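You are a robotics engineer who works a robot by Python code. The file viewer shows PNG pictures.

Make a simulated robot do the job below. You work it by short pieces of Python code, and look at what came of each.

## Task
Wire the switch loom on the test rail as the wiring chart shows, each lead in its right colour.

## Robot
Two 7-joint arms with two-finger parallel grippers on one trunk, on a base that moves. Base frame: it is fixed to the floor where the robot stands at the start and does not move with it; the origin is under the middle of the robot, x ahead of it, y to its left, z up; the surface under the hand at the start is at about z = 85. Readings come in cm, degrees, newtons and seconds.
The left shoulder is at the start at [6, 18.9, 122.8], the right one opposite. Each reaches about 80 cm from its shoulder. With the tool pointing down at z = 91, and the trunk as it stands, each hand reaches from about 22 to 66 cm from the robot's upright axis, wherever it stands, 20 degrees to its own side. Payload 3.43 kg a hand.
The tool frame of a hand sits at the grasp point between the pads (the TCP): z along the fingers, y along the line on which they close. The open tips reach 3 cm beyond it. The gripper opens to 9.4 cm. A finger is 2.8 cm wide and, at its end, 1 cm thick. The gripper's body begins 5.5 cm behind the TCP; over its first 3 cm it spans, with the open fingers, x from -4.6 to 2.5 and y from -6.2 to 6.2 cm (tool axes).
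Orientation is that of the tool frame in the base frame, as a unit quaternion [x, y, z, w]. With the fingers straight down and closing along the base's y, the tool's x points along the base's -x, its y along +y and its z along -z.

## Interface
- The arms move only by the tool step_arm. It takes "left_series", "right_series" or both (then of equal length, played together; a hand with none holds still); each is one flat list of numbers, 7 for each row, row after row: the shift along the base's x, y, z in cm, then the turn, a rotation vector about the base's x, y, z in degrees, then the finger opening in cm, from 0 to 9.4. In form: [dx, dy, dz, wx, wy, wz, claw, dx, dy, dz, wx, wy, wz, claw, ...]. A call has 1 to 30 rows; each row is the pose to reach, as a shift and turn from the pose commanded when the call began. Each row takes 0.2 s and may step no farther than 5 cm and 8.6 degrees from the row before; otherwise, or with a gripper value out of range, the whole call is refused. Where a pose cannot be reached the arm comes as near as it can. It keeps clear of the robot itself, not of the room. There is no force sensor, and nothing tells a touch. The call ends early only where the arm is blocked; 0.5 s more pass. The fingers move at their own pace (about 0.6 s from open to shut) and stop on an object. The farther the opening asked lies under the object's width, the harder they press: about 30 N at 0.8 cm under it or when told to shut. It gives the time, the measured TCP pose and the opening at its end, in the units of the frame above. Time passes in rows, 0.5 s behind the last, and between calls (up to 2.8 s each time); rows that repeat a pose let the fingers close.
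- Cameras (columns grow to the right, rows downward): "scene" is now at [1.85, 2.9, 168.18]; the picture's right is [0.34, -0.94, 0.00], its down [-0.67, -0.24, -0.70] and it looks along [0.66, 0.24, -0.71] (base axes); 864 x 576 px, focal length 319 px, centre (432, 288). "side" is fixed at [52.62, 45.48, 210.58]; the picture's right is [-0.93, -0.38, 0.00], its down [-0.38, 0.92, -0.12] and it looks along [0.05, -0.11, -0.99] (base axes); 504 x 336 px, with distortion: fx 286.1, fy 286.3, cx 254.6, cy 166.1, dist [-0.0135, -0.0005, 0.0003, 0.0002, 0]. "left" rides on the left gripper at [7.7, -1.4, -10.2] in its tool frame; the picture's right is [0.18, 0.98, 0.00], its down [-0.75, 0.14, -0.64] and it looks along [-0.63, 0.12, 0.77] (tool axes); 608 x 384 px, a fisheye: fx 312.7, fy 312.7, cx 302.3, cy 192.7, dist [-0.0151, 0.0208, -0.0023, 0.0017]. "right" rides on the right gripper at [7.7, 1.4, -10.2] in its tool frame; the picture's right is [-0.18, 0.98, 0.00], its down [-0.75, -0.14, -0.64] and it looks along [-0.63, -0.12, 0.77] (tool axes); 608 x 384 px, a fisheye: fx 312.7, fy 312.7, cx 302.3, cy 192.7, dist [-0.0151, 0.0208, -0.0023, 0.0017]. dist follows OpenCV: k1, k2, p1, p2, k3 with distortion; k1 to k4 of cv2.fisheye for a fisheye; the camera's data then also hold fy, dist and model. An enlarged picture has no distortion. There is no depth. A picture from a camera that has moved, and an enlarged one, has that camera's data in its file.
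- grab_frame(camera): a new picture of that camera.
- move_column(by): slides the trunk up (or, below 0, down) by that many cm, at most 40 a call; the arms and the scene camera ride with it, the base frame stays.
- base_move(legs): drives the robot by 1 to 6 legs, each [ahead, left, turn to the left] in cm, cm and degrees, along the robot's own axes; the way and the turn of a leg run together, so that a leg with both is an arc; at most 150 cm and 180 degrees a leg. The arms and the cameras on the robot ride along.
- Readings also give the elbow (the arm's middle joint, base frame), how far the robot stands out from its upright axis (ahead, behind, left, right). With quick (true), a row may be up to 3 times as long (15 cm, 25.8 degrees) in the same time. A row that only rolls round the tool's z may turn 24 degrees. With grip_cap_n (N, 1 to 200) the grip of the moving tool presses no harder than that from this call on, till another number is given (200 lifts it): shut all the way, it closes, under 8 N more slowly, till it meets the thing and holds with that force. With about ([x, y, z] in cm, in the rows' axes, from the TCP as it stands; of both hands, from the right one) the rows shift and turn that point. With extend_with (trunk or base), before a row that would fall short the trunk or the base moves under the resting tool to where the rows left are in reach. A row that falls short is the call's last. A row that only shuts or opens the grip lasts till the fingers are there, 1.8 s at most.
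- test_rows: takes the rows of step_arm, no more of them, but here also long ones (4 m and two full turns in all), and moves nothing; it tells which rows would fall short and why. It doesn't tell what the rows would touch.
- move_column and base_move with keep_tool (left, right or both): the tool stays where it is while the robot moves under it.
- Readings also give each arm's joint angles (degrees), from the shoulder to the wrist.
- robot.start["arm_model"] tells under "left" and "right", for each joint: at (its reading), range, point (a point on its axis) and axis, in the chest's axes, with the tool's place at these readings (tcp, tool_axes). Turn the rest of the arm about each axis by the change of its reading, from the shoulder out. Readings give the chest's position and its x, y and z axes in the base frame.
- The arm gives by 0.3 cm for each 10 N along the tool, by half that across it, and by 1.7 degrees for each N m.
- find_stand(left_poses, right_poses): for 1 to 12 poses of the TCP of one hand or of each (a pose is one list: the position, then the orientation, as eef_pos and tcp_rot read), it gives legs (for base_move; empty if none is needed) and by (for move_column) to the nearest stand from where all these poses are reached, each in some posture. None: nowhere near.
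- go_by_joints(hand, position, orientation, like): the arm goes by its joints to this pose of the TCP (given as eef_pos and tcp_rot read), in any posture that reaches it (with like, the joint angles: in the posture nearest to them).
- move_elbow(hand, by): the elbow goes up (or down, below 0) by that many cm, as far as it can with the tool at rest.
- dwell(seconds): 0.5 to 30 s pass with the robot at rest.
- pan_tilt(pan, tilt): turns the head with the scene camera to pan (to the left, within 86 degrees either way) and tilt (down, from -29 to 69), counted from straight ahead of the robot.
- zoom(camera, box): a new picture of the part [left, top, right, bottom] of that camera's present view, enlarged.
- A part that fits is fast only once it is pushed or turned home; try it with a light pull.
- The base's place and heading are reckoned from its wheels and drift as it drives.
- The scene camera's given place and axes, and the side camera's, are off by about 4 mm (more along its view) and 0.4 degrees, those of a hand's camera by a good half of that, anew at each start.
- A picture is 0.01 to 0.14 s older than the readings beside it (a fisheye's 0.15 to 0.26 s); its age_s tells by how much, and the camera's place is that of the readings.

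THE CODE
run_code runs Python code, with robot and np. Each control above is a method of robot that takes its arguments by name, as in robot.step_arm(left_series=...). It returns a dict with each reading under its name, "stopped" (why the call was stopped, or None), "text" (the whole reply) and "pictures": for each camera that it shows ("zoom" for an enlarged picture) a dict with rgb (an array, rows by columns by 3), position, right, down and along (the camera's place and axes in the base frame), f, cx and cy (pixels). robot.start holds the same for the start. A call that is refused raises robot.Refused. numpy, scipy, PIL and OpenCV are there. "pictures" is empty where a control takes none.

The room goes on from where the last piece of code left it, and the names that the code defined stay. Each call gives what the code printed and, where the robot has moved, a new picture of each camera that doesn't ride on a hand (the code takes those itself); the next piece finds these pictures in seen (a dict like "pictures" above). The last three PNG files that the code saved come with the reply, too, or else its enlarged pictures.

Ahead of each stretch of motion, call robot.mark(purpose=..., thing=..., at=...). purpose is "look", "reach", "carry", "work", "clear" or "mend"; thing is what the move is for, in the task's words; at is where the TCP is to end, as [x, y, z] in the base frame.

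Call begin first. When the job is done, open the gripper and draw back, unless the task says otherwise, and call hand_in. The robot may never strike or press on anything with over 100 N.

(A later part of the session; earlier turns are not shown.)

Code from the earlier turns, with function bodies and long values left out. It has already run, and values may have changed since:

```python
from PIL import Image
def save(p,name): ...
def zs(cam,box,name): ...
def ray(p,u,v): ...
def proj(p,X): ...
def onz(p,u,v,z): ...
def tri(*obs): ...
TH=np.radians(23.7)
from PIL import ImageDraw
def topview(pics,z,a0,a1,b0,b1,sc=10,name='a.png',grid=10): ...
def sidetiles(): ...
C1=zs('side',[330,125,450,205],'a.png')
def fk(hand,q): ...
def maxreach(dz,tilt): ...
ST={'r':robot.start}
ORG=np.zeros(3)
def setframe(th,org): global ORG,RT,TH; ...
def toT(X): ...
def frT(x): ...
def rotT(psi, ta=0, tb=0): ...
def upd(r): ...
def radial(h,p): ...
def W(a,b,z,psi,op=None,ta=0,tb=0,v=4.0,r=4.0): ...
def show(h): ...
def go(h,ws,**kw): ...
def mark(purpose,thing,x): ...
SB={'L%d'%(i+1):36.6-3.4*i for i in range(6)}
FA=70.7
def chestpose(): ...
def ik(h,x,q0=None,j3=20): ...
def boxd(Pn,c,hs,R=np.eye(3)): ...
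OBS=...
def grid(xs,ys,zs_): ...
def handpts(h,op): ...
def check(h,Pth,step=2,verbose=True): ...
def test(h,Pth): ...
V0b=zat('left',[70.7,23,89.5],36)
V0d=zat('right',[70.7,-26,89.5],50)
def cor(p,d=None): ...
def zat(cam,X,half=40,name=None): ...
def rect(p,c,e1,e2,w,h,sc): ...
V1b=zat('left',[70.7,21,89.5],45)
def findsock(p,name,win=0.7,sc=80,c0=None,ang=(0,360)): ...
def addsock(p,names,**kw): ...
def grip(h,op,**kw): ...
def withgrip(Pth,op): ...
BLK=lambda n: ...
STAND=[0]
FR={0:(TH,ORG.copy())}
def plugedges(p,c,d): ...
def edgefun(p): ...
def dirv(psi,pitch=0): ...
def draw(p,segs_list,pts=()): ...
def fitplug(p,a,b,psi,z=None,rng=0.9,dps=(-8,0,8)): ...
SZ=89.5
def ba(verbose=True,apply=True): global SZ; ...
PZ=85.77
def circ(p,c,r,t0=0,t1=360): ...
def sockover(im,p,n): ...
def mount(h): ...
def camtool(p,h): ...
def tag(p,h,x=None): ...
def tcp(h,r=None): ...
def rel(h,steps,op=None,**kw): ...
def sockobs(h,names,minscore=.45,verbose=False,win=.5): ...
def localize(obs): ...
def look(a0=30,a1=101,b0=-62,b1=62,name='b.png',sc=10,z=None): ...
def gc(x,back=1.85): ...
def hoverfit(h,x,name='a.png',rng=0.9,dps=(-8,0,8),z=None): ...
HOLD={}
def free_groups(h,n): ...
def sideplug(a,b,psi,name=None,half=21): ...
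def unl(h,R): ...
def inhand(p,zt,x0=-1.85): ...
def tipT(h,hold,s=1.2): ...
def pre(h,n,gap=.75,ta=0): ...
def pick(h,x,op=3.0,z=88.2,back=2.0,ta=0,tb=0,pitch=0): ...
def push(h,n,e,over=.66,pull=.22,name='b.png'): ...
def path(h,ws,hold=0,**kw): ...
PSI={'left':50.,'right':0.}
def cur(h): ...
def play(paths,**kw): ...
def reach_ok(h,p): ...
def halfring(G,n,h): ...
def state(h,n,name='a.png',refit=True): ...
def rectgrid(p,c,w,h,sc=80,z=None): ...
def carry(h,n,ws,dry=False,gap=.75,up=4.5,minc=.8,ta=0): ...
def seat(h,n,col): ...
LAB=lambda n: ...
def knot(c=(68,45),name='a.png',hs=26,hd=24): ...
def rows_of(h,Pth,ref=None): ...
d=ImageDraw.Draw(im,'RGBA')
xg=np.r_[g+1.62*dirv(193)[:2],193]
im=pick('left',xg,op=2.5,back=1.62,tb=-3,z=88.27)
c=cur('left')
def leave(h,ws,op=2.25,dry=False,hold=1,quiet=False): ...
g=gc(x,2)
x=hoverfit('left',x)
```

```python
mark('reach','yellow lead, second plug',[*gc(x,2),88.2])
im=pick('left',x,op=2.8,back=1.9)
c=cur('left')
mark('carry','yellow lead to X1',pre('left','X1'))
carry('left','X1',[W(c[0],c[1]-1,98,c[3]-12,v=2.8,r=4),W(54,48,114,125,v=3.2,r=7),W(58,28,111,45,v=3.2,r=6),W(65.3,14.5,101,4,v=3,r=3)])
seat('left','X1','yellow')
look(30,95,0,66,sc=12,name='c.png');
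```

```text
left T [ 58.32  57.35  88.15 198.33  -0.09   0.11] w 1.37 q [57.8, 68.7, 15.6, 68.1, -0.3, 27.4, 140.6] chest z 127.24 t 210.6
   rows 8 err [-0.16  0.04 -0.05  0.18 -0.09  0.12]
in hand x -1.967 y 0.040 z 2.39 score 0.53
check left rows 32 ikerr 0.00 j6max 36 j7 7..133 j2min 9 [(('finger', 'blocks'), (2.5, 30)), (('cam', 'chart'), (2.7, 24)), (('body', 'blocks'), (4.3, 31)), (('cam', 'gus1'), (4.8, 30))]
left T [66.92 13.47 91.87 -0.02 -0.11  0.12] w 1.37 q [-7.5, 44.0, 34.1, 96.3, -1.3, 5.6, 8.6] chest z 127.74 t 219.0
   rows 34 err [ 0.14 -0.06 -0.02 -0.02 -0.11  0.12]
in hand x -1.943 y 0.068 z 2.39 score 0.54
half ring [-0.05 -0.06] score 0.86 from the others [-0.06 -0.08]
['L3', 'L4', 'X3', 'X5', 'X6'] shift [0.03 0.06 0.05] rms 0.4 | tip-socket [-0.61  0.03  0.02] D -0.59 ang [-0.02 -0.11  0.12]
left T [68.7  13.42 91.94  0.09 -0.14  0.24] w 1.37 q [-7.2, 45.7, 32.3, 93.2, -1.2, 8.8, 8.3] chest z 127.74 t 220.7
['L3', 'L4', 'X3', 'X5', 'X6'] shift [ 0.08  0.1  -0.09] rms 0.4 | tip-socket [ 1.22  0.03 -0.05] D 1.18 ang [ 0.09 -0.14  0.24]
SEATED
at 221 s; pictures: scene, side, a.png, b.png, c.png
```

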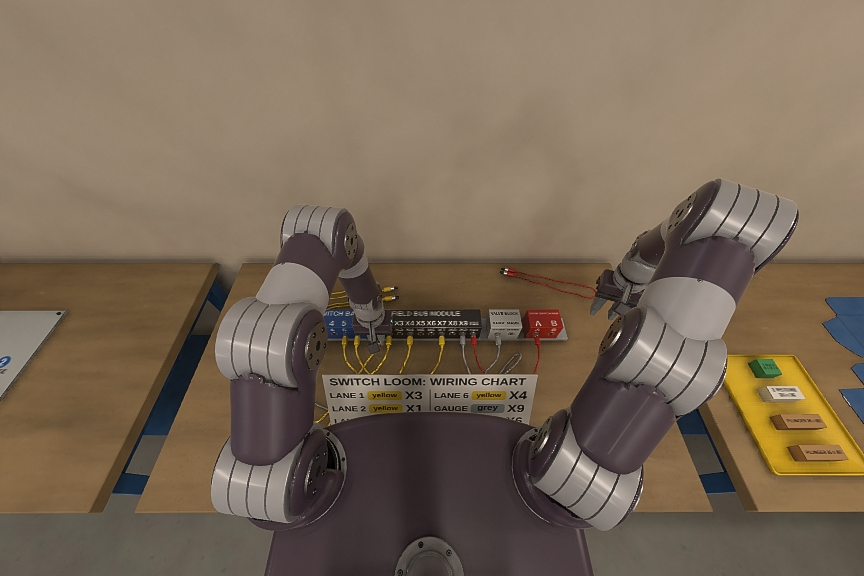

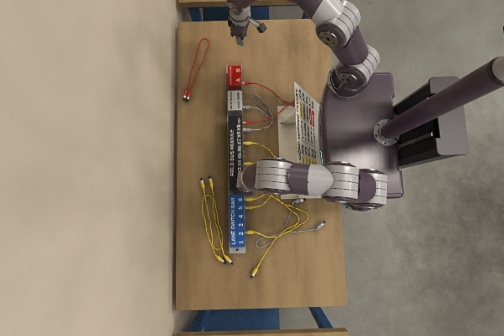

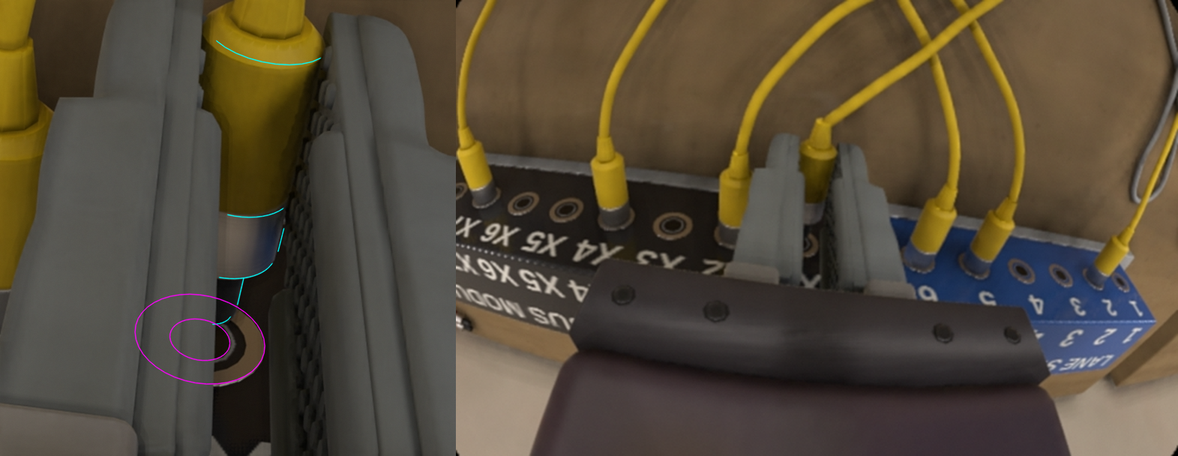

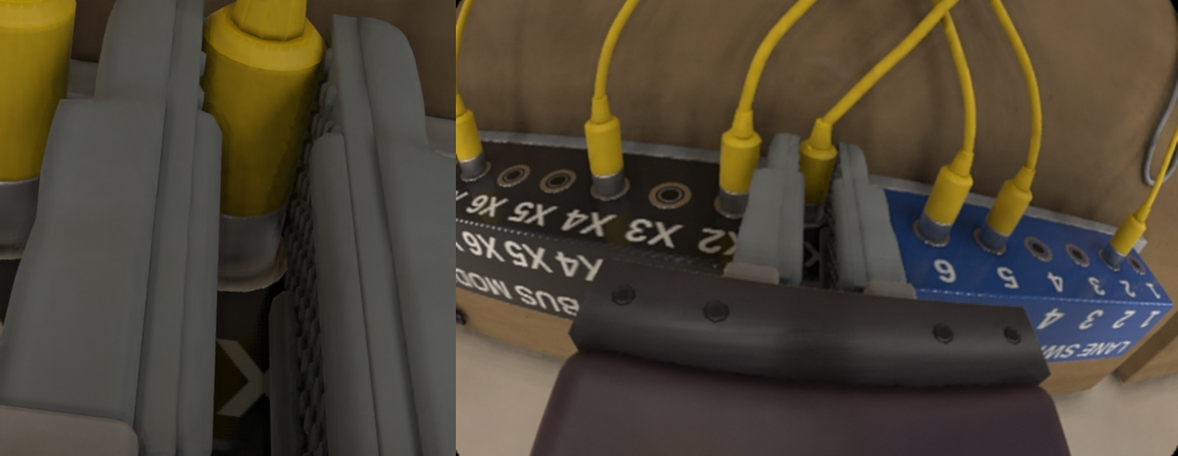

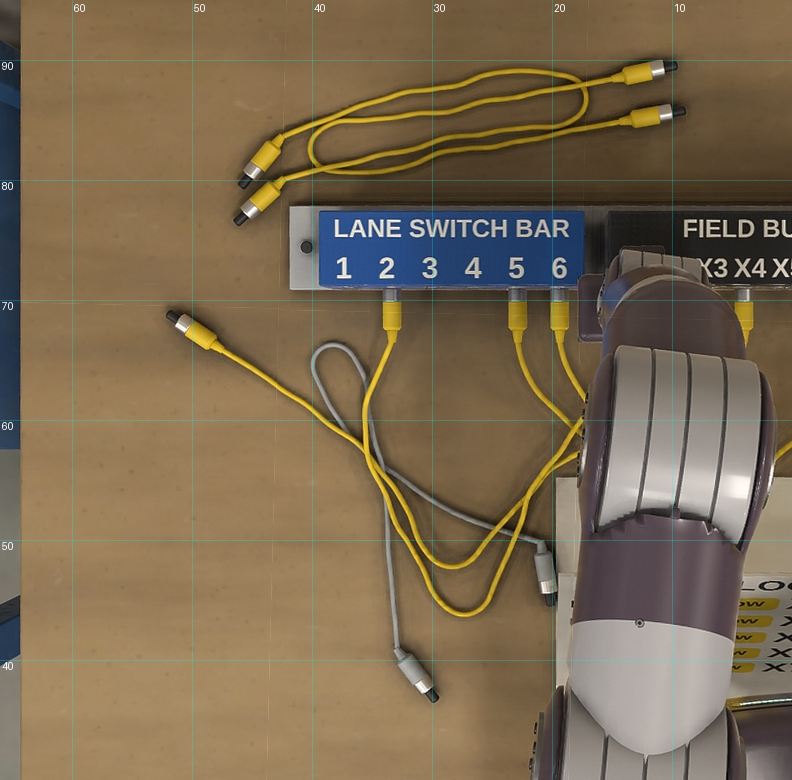

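```python
x=[68.2,51.1,54]; g=gc(x,2)
mark('reach','yellow lead of X2, second plug',[*g,88.2])
leave('left',[W(66.5,30,101,25,op=3.2,r=6),W(g[0],g[1]-1.5,99,50,r=3),W(*g,94.5,x[2],v=2.5)])
x=hoverfit('left',x)
```

```text
check left rows 14 ikerr 0.00 j6max 30 j7 4..10 j2min 37 [(('finger', 'blocks'), (1.6, 0)), (('cam', 'chart'), (5.6, 2)), (('body', 'blocks'), (9.0, 12)), (('cam', 'gus1'), (9.4, 0))]
left T [66.66 49.64 94.46 53.77  0.26 -0.02] w 3.22 q [43.8, 55.8, 20.8, 73.9, 0.7, 29.4, 9.1] chest z 127.67 t 225.2
   rows 17 err [-0.36  0.16 -0.04 -0.23  0.26 -0.02]
plug front [67.89 51.29 56.27] score 0.74
at 225 s; pictures: scene, side, a.png
```

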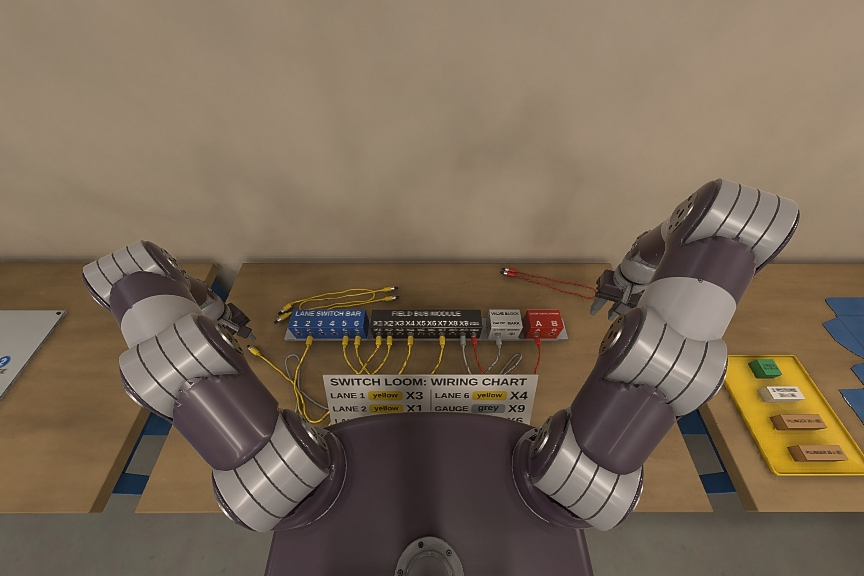

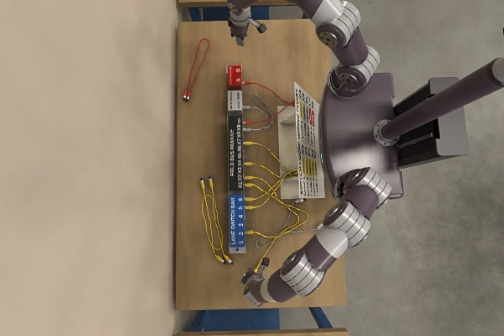

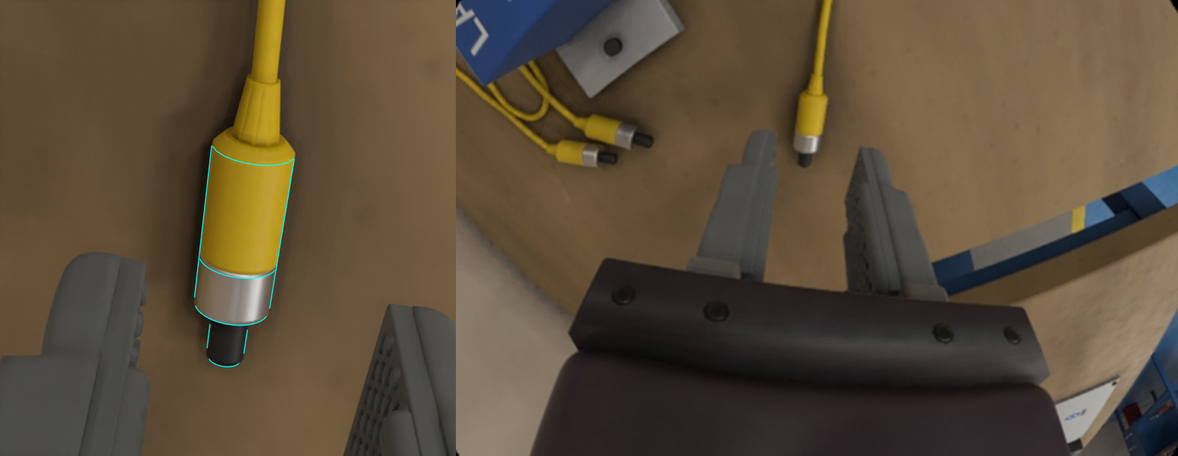

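```python
mark('reach','yellow lead of X2, second plug',[*gc(x,2),88.2])
im=pick('left',x,op=2.8,back=1.9)
c=cur('left')
mark('carry','yellow lead to LANE 4',pre('left','L4'))
carry('left','L4',[W(c[0]-1,c[1]-1,96,c[3]-5,v=2.8,r=4),W(61,38,100,15,v=3,r=5),W(64.5,27.5,98.5,0,v=3,r=2)])
seat('left','L4','yellow')
look(30,95,0,66,sc=12,name='c.png');
```

```text
left T [67.06 49.6  88.07 56.25 -0.02 -0.21] w 1.38 q [43.6, 66.7, 20.4, 65.9, 0.3, 27.1, 12.4] chest z 127.67 t 227.3
   rows 8 err [ 0.23 -0.11 -0.13 -0.02 -0.02 -0.21]
in hand x -1.962 y 0.017 z 2.39 score 0.50
check left rows 15 ikerr 0.00 j6max 27 j7 -20..8 j2min 37 [(('finger', 'blocks'), (2.5, 12)), (('body', 'blocks'), (4.3, 14)), (('cam', 'chart'), (5.5, 8)), (('bump', 'blocks'), (6.1, 14))]
left T [66.94 26.37 91.97  0.03  0.12 -0.02] w 1.38 q [14.4, 43.1, 35.7, 93.7, 0.4, 7.3, -14.9] chest z 127.66 t 230.9
   rows 17 err [ 0.15  0.02  0.07  0.03  0.12 -0.02]
in hand x -1.954 y 0.025 z 2.39 score 0.50
half ring [ 0.02 -0.  ] score 0.83 from the others [ 0.02 -0.04]
['L1', 'X3'] shift [-0.11 -0.03  0.14] rms 0.9 | tip-socket [-0.71 -0.    0.22] D -0.51 ang [ 0.03  0.12 -0.02]
left T [68.79 26.37 91.81 -0.    0.17  0.02] w 1.38 q [13.7, 45.2, 34.0, 90.5, 0.6, 10.0, -14.5] chest z 127.7 t 232.7
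['L1', 'X3'] shift [-0.04 -0.02  0.05] rms 0.1 | tip-socket [ 1.21  0.01 -0.02] D 1.19 ang [-0.    0.17  0.02]
SEATED
at 233 s; pictures: scene, side, a.png, b.png, c.png
```

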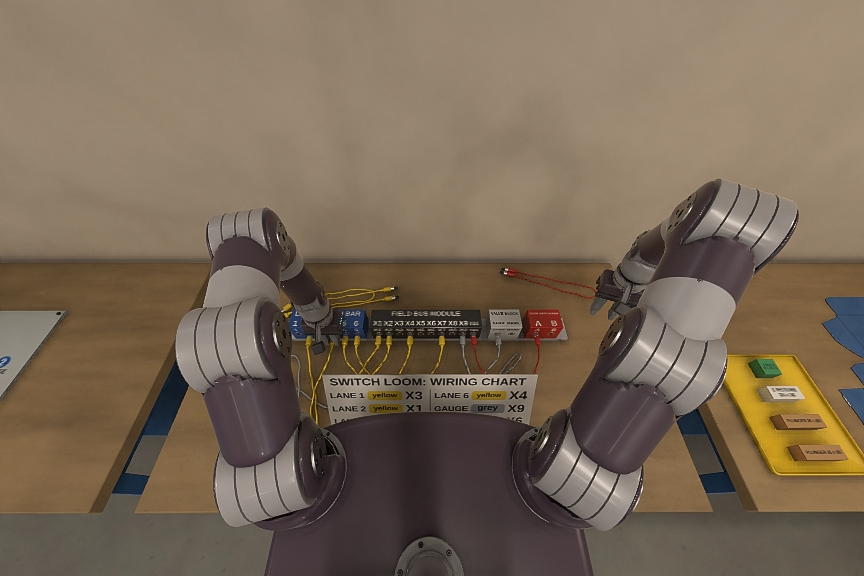

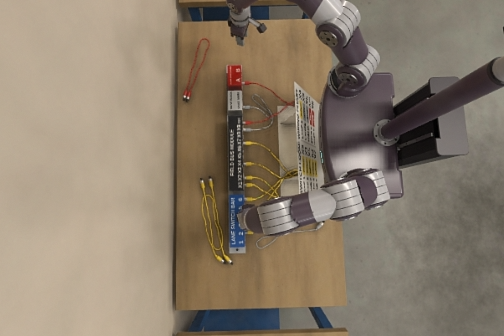

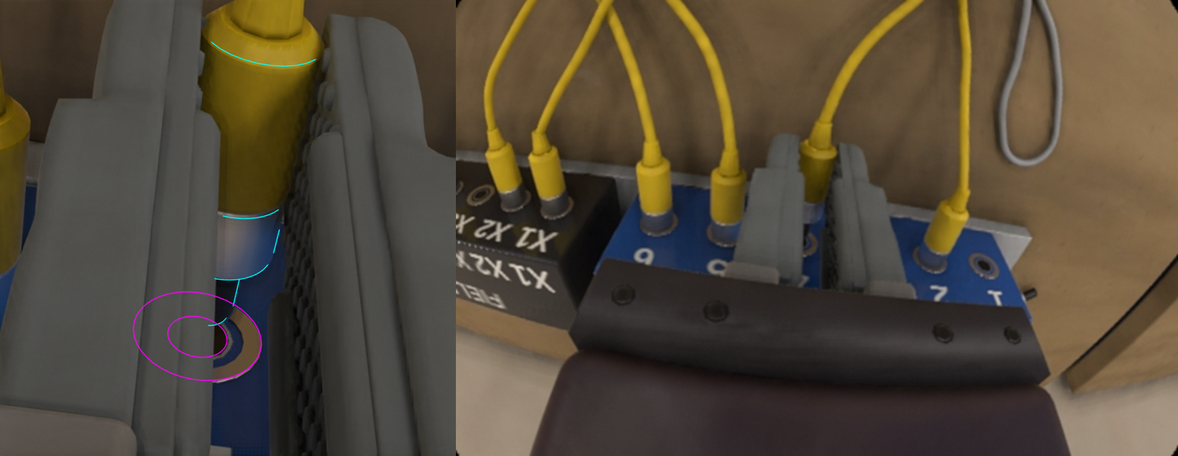

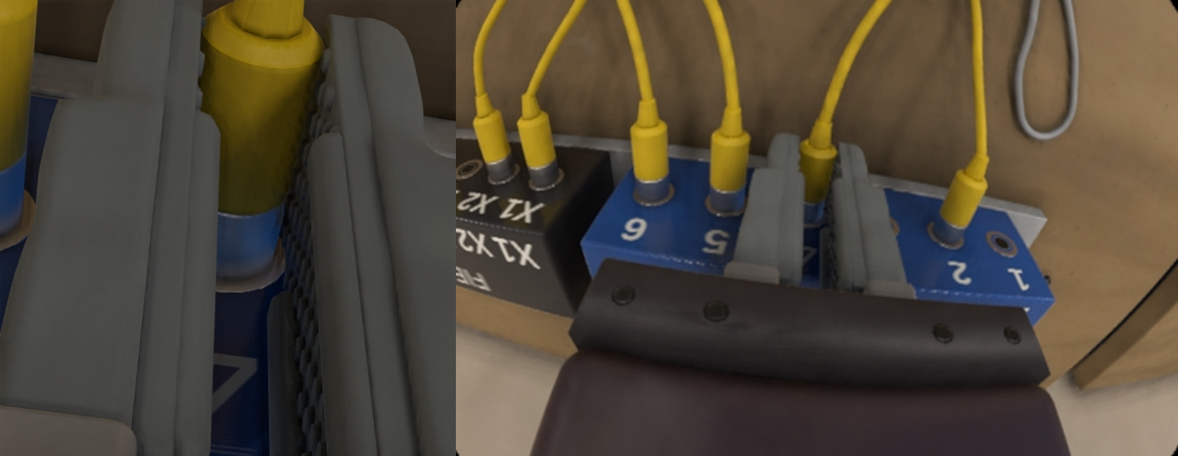

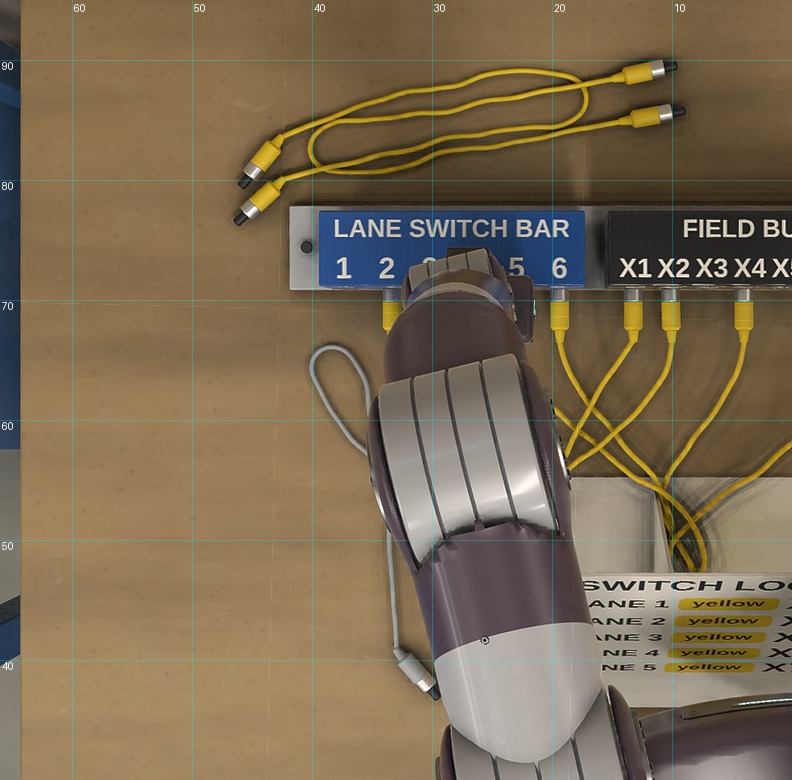

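```python
def scenesocks(names,win=1.0):
    S=robot.grab_frame(camera='scene')['pictures']['scene']; out={}
    for n in names:
        u,v=proj(S,frT(np.array([FA,SB[n],SZ]))); z=robot.zoom(camera='scene',box=[float(u-24),float(v-16),float(u+24),float(v+16)])['pictures']['zoom']
        uv,X,s_=findsock(z,n,win=win); P_=toT(onz(z,*uv,SZ)); print(n,'score %.2f'%s_,P_-[FA,SB[n],SZ])
        if s_>.4: out[n]=P_
    return out
SC0=scenesocks(['X3','X5','X6','X8','MARK','B'])
mark('reach','grey lead at the left, first plug',[38.8,31.5,88.2])
leave('left',[W(68.5,31,102,60,op=3.2,r=3),W(68.6,34,104,183)],hold=0)
r=ST['r']; bx,by,bh=r['robot x, y, heading']; print(toT([bx,by,0]),bh-np.degrees(TH))
tgt=frT([25.5,-20,0])[:2]; dth=np.degrees(TH)+35-bh; th=np.radians(dth)
V=np.array([[np.sin(th),-(1-np.cos(th))],[1-np.cos(th),np.sin(th)]])/th
c_,s_=np.cos(np.radians(bh)),np.sin(np.radians(bh)); d=np.array([[c_,s_],[-s_,c_]])@(tgt-[bx,by]); leg=np.linalg.solve(V,d); print(leg,dth)
for z in (10,20): print(z,[onz(C1,u/3,v/3,z)[:2] for u,v in [(160,98),(95,128),(400,178),(690,300),(130,900),(400,988),(560,960),(640,880)]])
look(30,101,-62,62,sc=10,name='c.png');
```

```text
X3 score 0.78 [0.07 0.5  0.  ]
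X5 score 0.75 [0.08 0.52 0.  ]
X6 score 0.78 [0.08 0.52 0.  ]
X8 score 0.76 [0.08 0.54 0.  ]
MARK score 0.97 [ 0.09  0.59 -0.  ]
B score 0.70 [ 0.09  0.65 -0.  ]
check left rows 23 ikerr 0.00 j6max 26 j7 -9..158 j2min 34 [(('finger', 'blocks'), (1.1, 0)), (('cam', 'chart'), (7.8, 0)), (('body', 'blocks'), (9.5, 0)), (('bump', 'blocks'), (11.6, 0))]
left T [ 68.29  33.97 104.02 183.41   0.28   0.15] w 3.19 q [24.9, 29.2, 27.7, 96.7, -0.1, 26.0, 158.3] chest z 127.76 t 238.6
   rows 26 err [-0.31 -0.03  0.02  0.41  0.28  0.15]
[27.99 -1.57  0.  ] 0.09097893598449502
[ -8.06 -17.09] 34.909021064015505
10 [array([ 12.86, -23.77]), array([ 15.74, -20.67]), array([ -1.6 , -24.57]), array([-19.46, -24.13]), array([-1.45, 20.33]), array([-17.19,  19.2 ]), array([-24.99,  14.33]), array([-27.69,   8.39])]
20 [array([ 14.85, -20.31]), array([ 17.58, -17.37]), array([  1.1 , -21.08]), array([-15.87, -20.66]), array([ 1.25, 21.58]), array([-13.71,  20.51]), array([-21.12,  15.88]), array([-23.69,  10.24])]
at 239 s; pictures: scene, side, c.png
```

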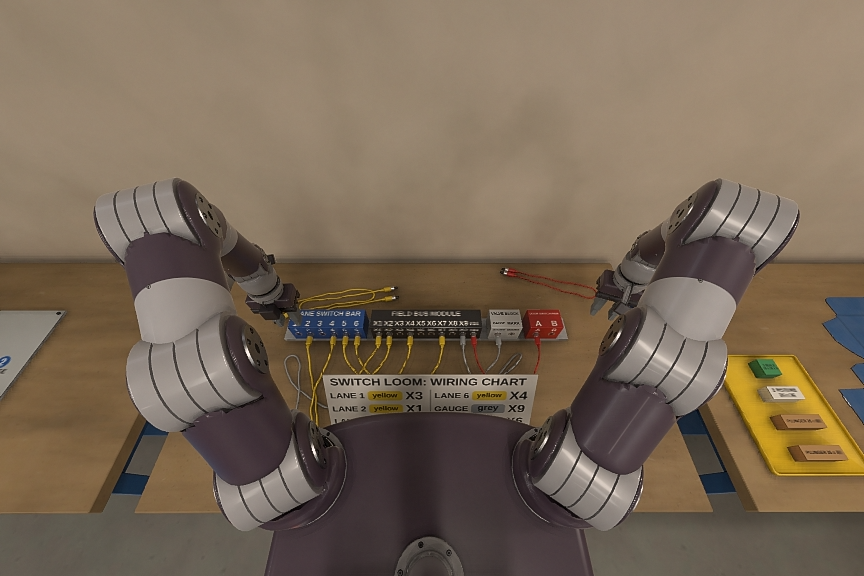

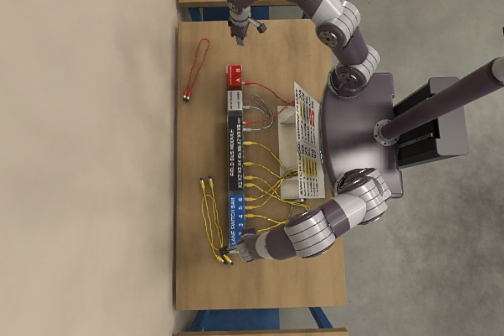

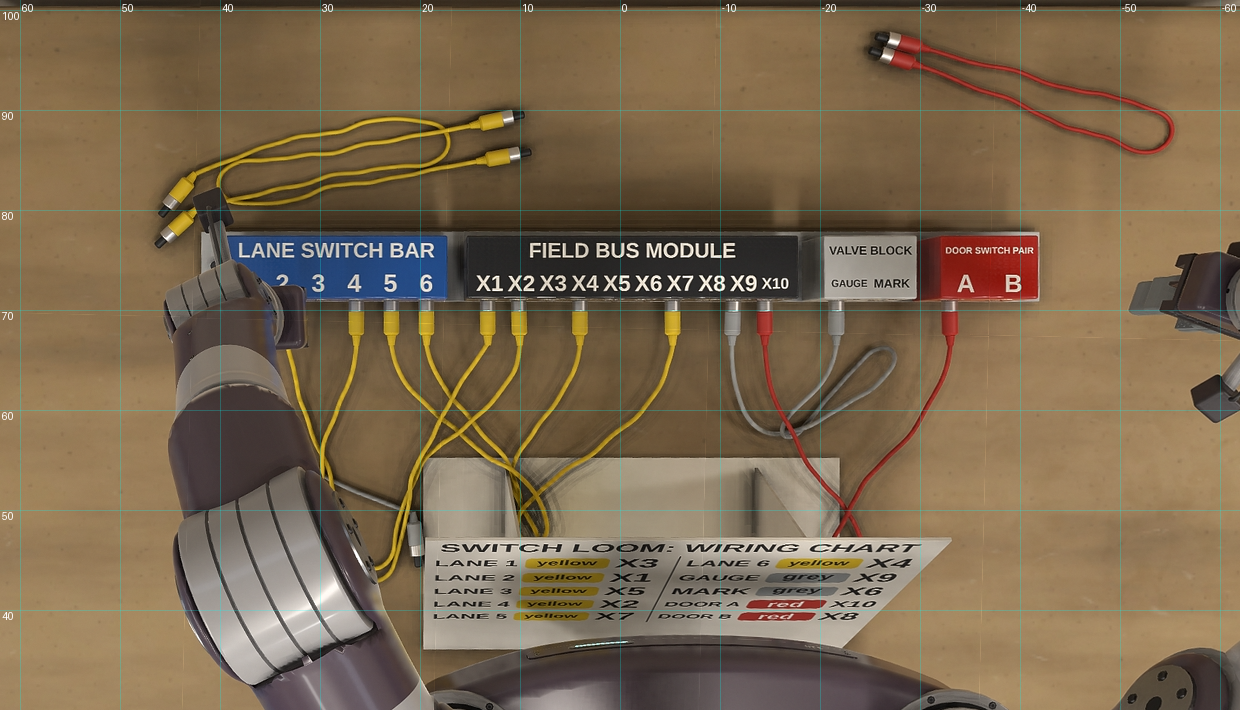

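```python
print(leg,dth,TH,ORG)
look(20,104,-66,66,sc=8,name='a.png')
```

```text
[ -8.06 -17.09] 34.909021064015505 0.4277631140077145 [ 0.58 -0.4   0.  ]
at 239 s; pictures: a.png
```

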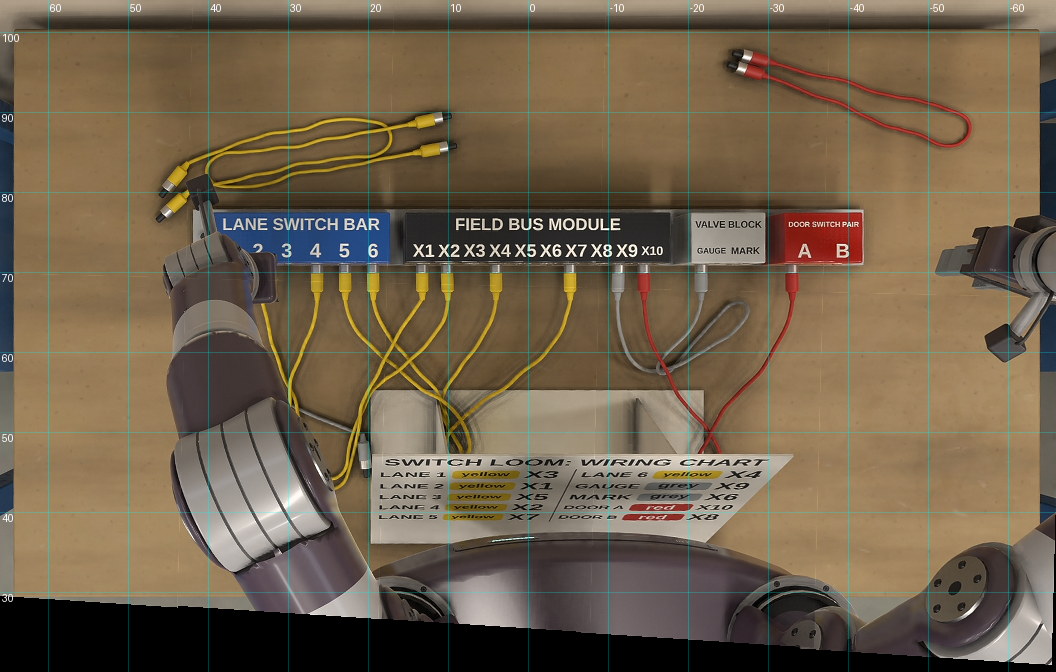

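```python
r=ST['r']; bx=r['robot x, y, heading']; b0=toT([bx[0],bx[1],0]); h0=bx[2]-np.degrees(TH); print(b0,h0)
tgt=np.array([24.5,-20.]); dth=35-h0; th=np.radians(dth)
d=tgt-b0[:2]; c,s_=np.cos(np.radians(h0)),np.sin(np.radians(h0)); d=np.array([c*d[0]+s_*d[1],-s_*d[0]+c*d[1]])
A=np.array([[np.sin(th),-(1-np.cos(th))],[1-np.cos(th),np.sin(th)]])/th; leg=np.linalg.solve(A,d); print(leg,dth)
mark('reach','grey lead',[37.5,32,104])
r=upd(robot.base_move(legs=[[float(leg[0]),float(leg[1]),float(dth)]])); print(r['text'])
PSI['left']+=35; PSI['right']+=35
show('left'); show('right')
bx=r['robot x, y, heading']; print(toT([bx[0],bx[1],0]),bx[2]-np.degrees(TH))
```

```text
[27.99 -1.57  0.  ] 0.09097893598449502
[ -9.03 -16.78] 34.909021064015505
time_s: 240.8
left_eef_pos: [20.32, 44.92, 103.91]
left_tcp_rot: [0.85, 0.527, 0.0, -0.003]
left_gripper_width: 3.19
left_joint angles: [24.9, 29.3, 27.7, 96.7, -0.1, 26.0, 158.3]
left_elbow: [19.16, 29.59, 147.39]
right_eef_pos: [88.74, 7.44, 105.96]
right_tcp_rot: [-0.347, 0.938, -0.006, 0.0]
right_gripper_width: 3.14
right_joint angles: [33.8, 42.7, 6.9, 96.3, -0.9, 34.1, -13.3]
right_elbow: [72.26, -0.67, 146.8]
trunk travel left (down, up): [-84.9, 14.1]
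robot x, y, heading: [30.92, -7.4, 60.6]
stands out: [51.2, 26.0, 39.9, 48.3]
chest position: [30.65, -7.42, 127.69]
chest axes: [[0.4942, 0.8693, -0.0026], [-0.8693, 0.4942, -0.0006], [0.0008, 0.0025, 1.0]]
head pan, tilt: [-0.1, 54.9]
left T [ 36.95  33.16 104.07 218.98   0.05   0.32] w 3.19 q [24.9, 29.3, 27.7, 96.7, -0.1, 26.0, 158.3] chest z 127.69 t 240.8
right T [ 83.49 -29.36 105.95  15.99  -0.11  -0.63] w 3.14 q [33.8, 42.7, 6.9, 96.3, -0.9, 34.1, -13.3] chest z 127.69 t 240.8
[ 24.7  -18.96   0.  ] 36.090978935984495
at 241 s; pictures: scene, side
```

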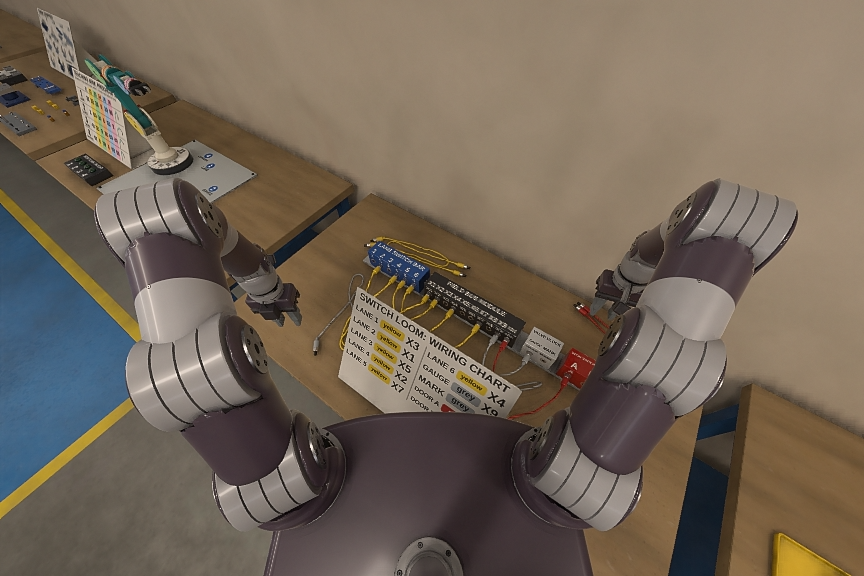

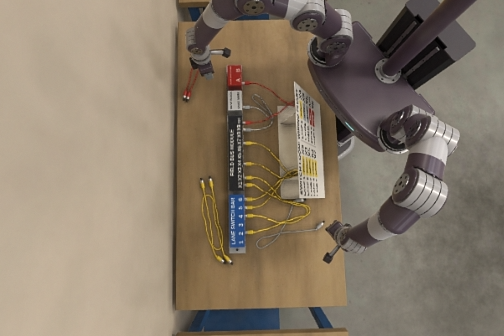

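```python
print(SC0); print(FR, STAND)
o=scenesocks(['L1','L3','X3','X5','X6','X8','MARK'],win=1.8)
look(20,104,-66,66,sc=8,name='a.png')
```

```text
{'X3': array([70.77,  8.07, 89.5 ]), 'X5': array([70.78,  2.09, 89.5 ]), 'X6': array([70.78, -0.91, 89.5 ]), 'X8': array([70.78, -6.89, 89.5 ]), 'MARK': array([ 70.79, -23.83,  89.5 ]), 'B': array([ 70.79, -35.27,  89.5 ])}
{0: (np.float64(0.4277631140077145), array([ 0.58, -0.4 ,  0.  ]))} [0]
L1 score 0.19 [ 0.47 -0.63  0.  ]
L3 score 0.16 [ 0.67 -0.3   0.  ]
X3 score 0.85 [-0.65  1.23  0.  ]
X5 score 0.93 [-0.54 -1.76  0.  ]
X6 score 0.92 [-0.54  1.25  0.  ]
X8 score 0.91 [-0.48  1.26  0.  ]
MARK score 1.07 [-0.29  1.31  0.  ]
at 241 s; pictures: a.png
```

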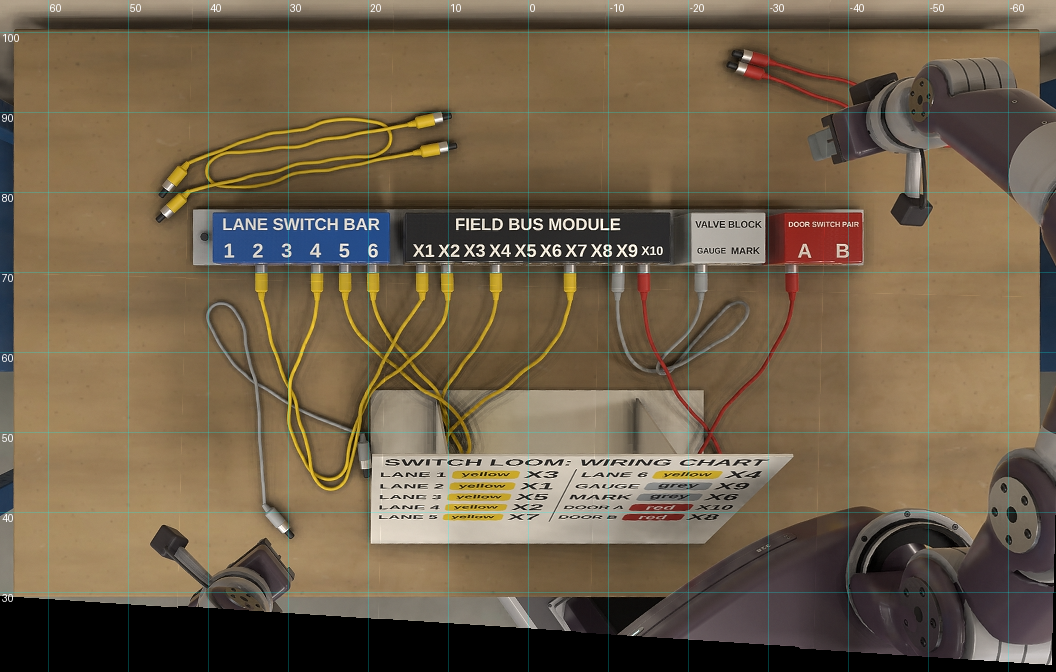

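```python
o=scenesocks(['X3','X6','X8','MARK'],win=1.6)
# scene-camera bias at stand 0 (robot axes), turned with the robot
bias0=np.array([.08,.53]); th=np.radians(36); Rb=np.array([[np.cos(th),-np.sin(th)],[np.sin(th),np.cos(th)]])
print('bias now ~',Rb@bias0)
look(30,72,10,52,sc=24,name='a.png')
V=zat('scene',[50,28,86],60); Image.fromarray(V['rgb']).save('b.png')
Image.fromarray(robot.grab_frame(camera='left')['pictures']['left']['rgb']).resize((1216,768),Image.LANCZOS).save('c.png')
```

```text
X3 score 0.85 [-0.65  1.23  0.  ]
X6 score 0.92 [-0.54  1.25  0.  ]
X8 score 0.91 [-0.48  1.26  0.  ]
MARK score 1.08 [-0.29  1.31  0.  ]
bias now ~ [-0.25  0.48]
at 241 s; pictures: a.png, b.png, c.png
```

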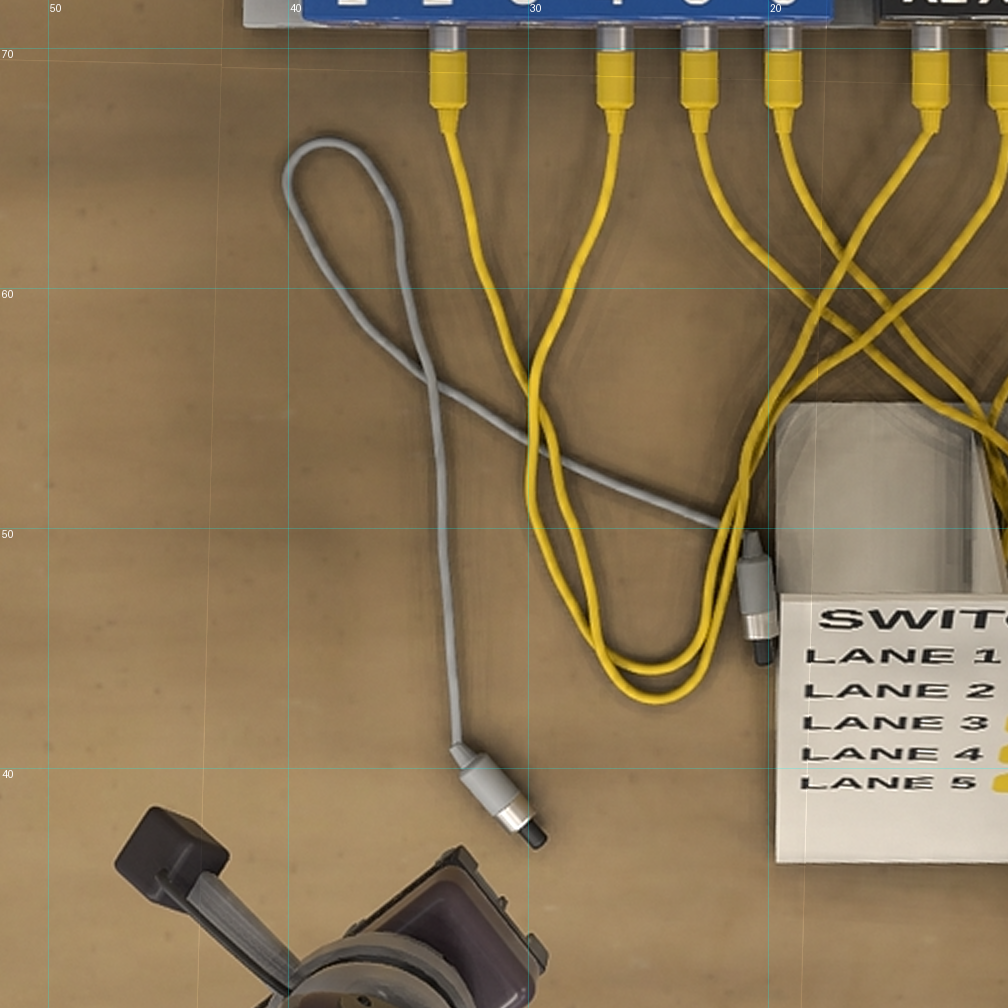

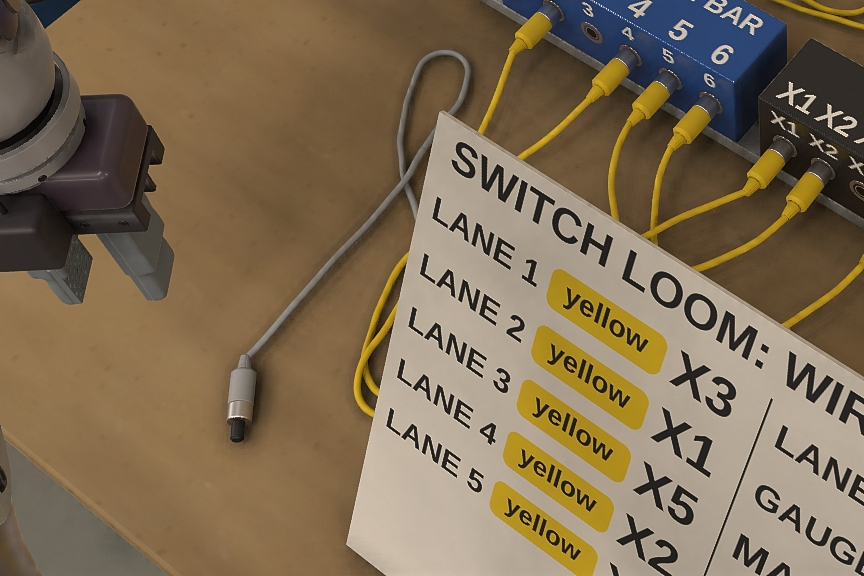

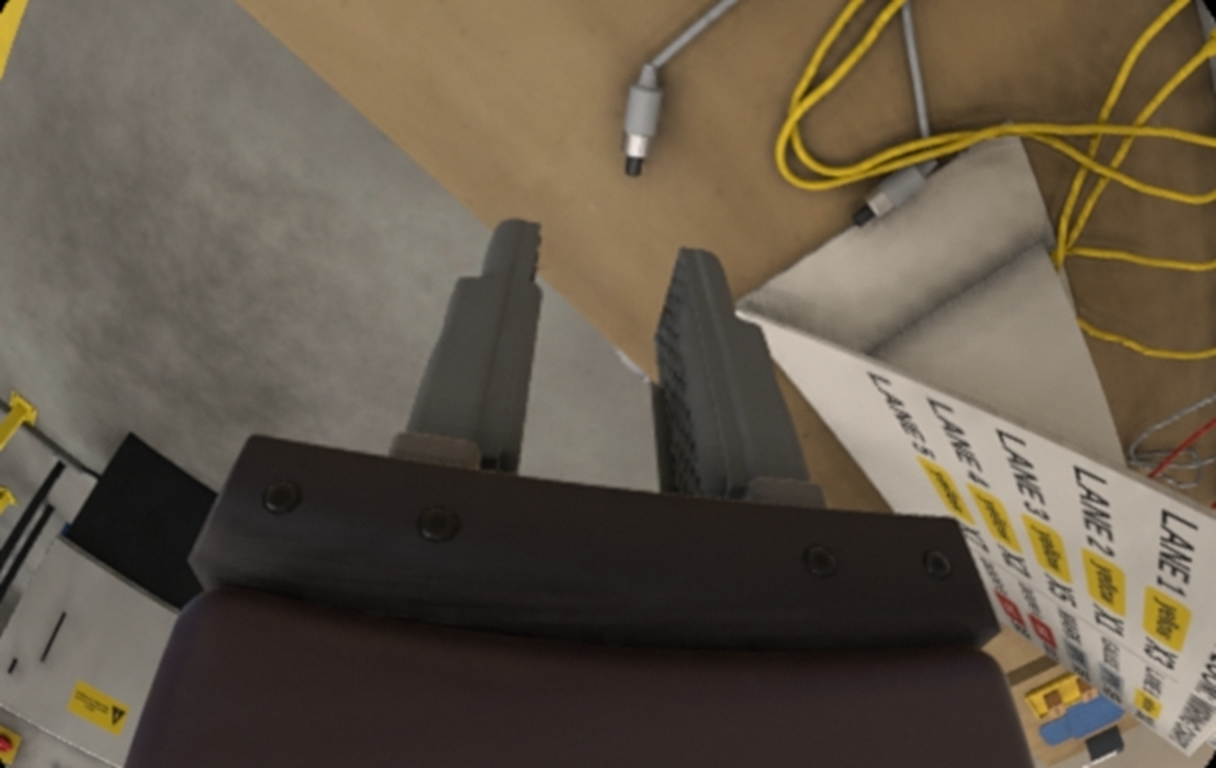

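```python
Pb=frT(np.array([70.3,8.35,0])); th=TH+np.radians(.62); setframe(th,[0,0,0]); setframe(th,Pb-frT(np.array([70.7,7.6,0])))
STAND[0]=1; FR[1]=(TH,ORG.copy()); print(FR)
show('left'); show('right'); print(radial('left',[38,31]),radial('right',[93,-34]))
V=zat('left',[38.8,31.5,PZ],50); xg,im=fitplug(V,37.7,30.3,218,rng=1.5,dps=(-8,0,8)); Image.fromarray(im).save('a.png'); print(xg)
print(robot.start['arm_model']['left'])
```

```text
{0: (np.float64(0.4277631140077145), array([ 0.58, -0.4 ,  0.  ])), 1: (np.float64(0.43858415537007933), array([ 0.3 , -0.54,  0.  ]))}
left T [ 37.62  32.77 104.07 218.36   0.06   0.32] w 3.19 q [24.9, 29.3, 27.7, 96.7, -0.1, 26.0, 158.3] chest z 127.69 t 240.8
right T [ 83.48 -30.25 105.95  15.37  -0.11  -0.63] w 3.14 q [33.8, 42.7, 6.9, 96.3, -0.9, 34.1, -13.3] chest z 127.69 t 240.8
(np.float64(58.01255060616759), np.float64(36.87576920647611), array([ 18.47,  -0.28, 127.66])) (np.float64(-3.10155744936495), np.float64(52.79508911710041), array([ 40.28, -31.14, 127.69]))
plug front [ 37.75  30.46 221.22] score 0.66
[ 37.75  30.46 221.22]
{'at': [60.16, 16.62, 20.02, 106.7, 0.0, 36.67, -60.16], 'range': [[-129.0, 129.0], [-18.0, 155.0], [-26.0, 95.0], [2.0, 147.0], [-164.0, 164.0], [-115.0, 55.0], [-172.0, 172.0]], 'point': [[5.9, 18.79, -9.94], [5.89, 18.78, 0.06], [8.14, 22.7, 15.28], [14.22, 33.33, 25.96], [18.18, 40.23, 21.1], [23.66, 49.77, 6.36], [23.67, 49.77, -0.64]], 'axis': [[-0.0009, -0.0009, 1.0], [-0.8674, 0.4975, -0.0003], [-0.8674, 0.4975, -0.0003], [-0.8674, 0.4975, -0.0003], [-0.2978, -0.5187, 0.8014], [-0.8674, 0.4975, -0.0003], [-0.0009, -0.0008, 1.0]], 'slides': [False, False, False, False, False, False, False], 'tcp': [23.68, 49.78, -14.14], 'tool_axes': [[-1.0, 0.0, -0.0009], [0.0, 1.0, 0.0008], [0.0009, 0.0008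, -1.0]]}
at 241 s; pictures: a.png
```

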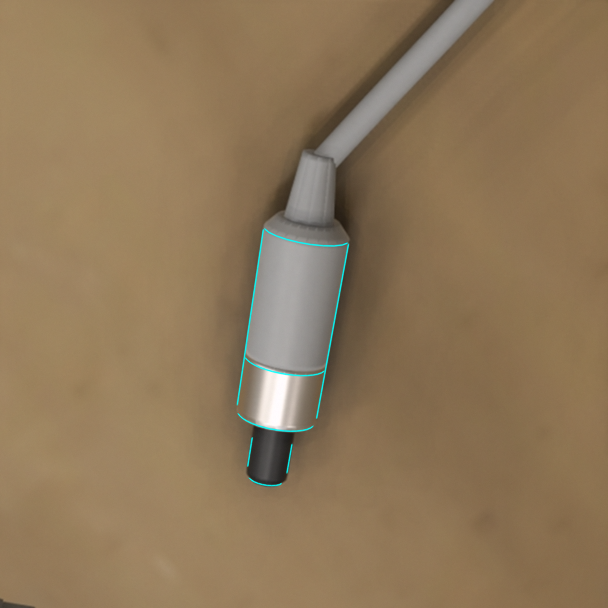

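```python
for x in [(30,31,110,215,0,0),(22,31,124,205,0,0),(18,31,128,200,0,0),(12,34,128,200,0,0),(6,38,126,200,0,0),(10,48,128,190,0,0),(10,48,128,190,0,15),(20,42,138,190,0,0),(20,42,138,190,0,20),(30,38,143,180,0,0),(30,38,143,180,8,25),(36,38,147,170,15,35),(40,42,128,150,0,0),(45,38,122,130,0,0)]:
    q,e=ik('left',np.array(x,float)); rd=radial('left',x)
    print(x,'err %.2f'%e,q.round(0),'rad %.0f %.1f'%rd[:2],'dist to pivot %.1f'%np.linalg.norm(np.array(x[:3])+[2.2,.8,-2.4]-[50,20.8,85.8]))
```

```text
(30, 31, 110, 215, 0, 0) err 0.00 [ 35.  19.  20. 114.   0.  27. 145.] rad 70 33.3 dist to pivot 30.2
(22, 31, 124, 205, 0, 0) err 0.00 [ 48.  -2.  20. 108.   0.  54. 121.] rad 84 31.5 dist to pivot 45.5
(18, 31, 128, 200, 0, 0) err 1.43 [ 56.  10. -12. 125.   0.  55. 109.] rad 91 31.3 dist to pivot 50.9
(12, 34, 128, 200, 0, 0) err 1.98 [ 66.  16. -12. 118.   0.  55.  99.] rad 101 34.9 dist to pivot 55.3
(6, 38, 126, 200, 0, 0) err 2.00 [ 73.  26. -12. 108.   0.  55.  92.] rad 108 40.3 dist to pivot 59.2
(10, 48, 128, 190, 0, 0) err 5.62 [ 65.  34. -12.  94.   0.  55.  90.] rad 100 49.0 dist to pivot 61.6
(10, 48, 128, 190, 0, 15) err 0.00 [66. 21. 12. 77.  4. 55. 87.] rad 100 49.0 dist to pivot 61.6
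(20, 42, 138, 190, 0, 0) err 9.26 [ 53.  16. -12. 106.   0.  55. 102.] rad 88 42.3 dist to pivot 61.1
(20, 42, 138, 190, 0, 20) err 1.25 [ 52.  13. -12. 102.  -1.  55. 103.] rad 88 42.3 dist to pivot 61.1
(30, 38, 143, 180, 0, 0) err 11.91 [ 38.   9. -12. 109.   0.  55. 107.] rad 73 40.0 dist to pivot 60.4
(30, 38, 143, 180, 8, 25) err 1.45 [ 38.   5. -12. 104.   1.  55. 106.] rad 73 40.0 dist to pivot 60.4
(36, 38, 147, 170, 15, 35) err 0.00 [ 30. -11.  20.  79.  -1.  54. 105.] rad 65 42.1 dist to pivot 62.6
(40, 42, 128, 150, 0, 0) err 5.10 [ 28.  32. -12.  97.   0.  55.  87.] rad 63 47.4 dist to pivot 46.1
(45, 38, 122, 130, 0, 0) err 1.95 [ 20.  38. -12.  96.   0.  55.  75.] rad 55 46.6 dist to pivot 38.4
at 241 s; pictures: none, as the robot has not moved
```

```python
mark('reach','grey lead',[*gc(xg,1.9),88.2])
im=pick('left',xg,op=2.9,back=1.9); Image.fromarray(im).save('a.png'); print(HOLD)
p=path('left',[W(39,32,96,221,v=3,r=4),W(30,32,112,212,tb=4,v=4.5,r=8),W(17,30,127,200,tb=14,v=4)],hold=1)
check('left',p[2:]); reach_ok('left',p); print(len(p))
```

```text
left T [ 39.15  31.54  88.02 221.35   0.03   0.07] w 1.42 q [22.0, 54.0, 32.9, 81.0, 0.2, 12.0, 163.8] chest z 127.73 t 243.5
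   rows 12 err [-0.03 -0.16 -0.18  0.13  0.03  0.07]
in hand x -1.889 y 0.035 z 2.30 score 0.55
{'left': array([-1.89,  0.03,  2.3 ]), 'right': array([-2.48, -0.02,  2.56])}
check left rows 14 ikerr 0.00 j6max 43 j7 106..163 j2min -14 [(('body', 'chart'), (6.6, 0)), (('finger', 'chart'), (9.4, 0)), (('wrist', 'chart'), (10.0, 0)), (('bump', 'chart'), (10.1, 0))]
16
at 244 s; pictures: scene, side, a.png
```

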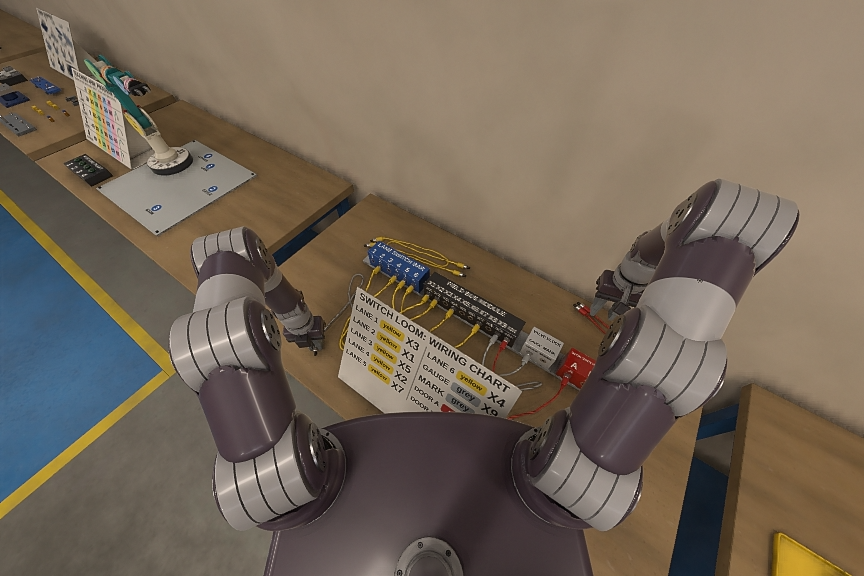

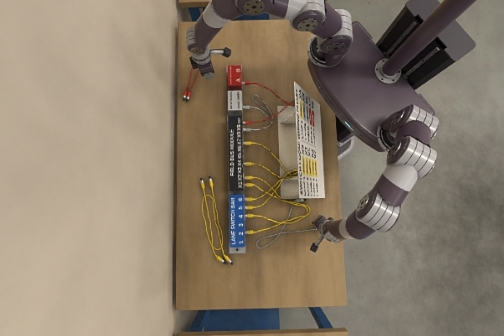

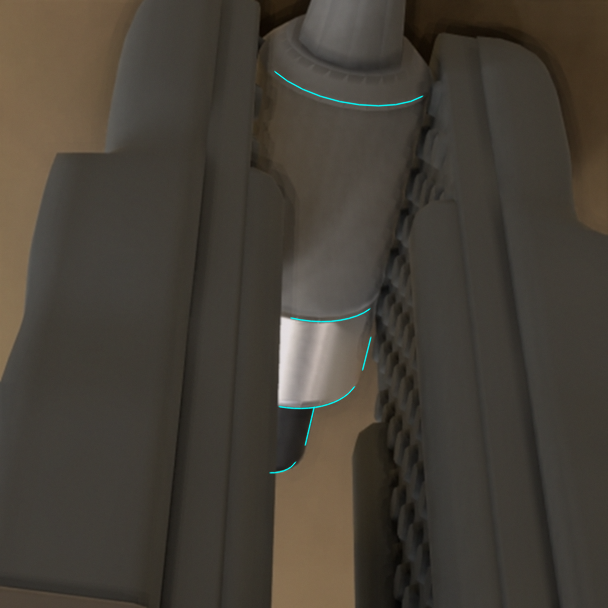

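```python
mark('carry','grey lead',[17,30,127])
play({'left':p})
look(20,72,4,56,sc=18,name='a.png')
V=zat('scene',[40,27,95],90); Image.fromarray(V['rgb']).save('b.png')
Image.fromarray(robot.grab_frame(camera='left')['pictures']['left']['rgb']).resize((1216,768),Image.LANCZOS).save('c.png')
```

```text
left T [ 16.98  29.9  127.09 199.77   0.19  13.82] w 1.42 q [58.5, -12.2, 16.8, 119.4, 1.6, 42.3, 105.0] chest z 128.16 t 247.5
   rows 16 err [-0.02 -0.1   0.09 -0.23  0.19 -0.18]
at 248 s; pictures: scene, side, a.png, b.png, c.png
```

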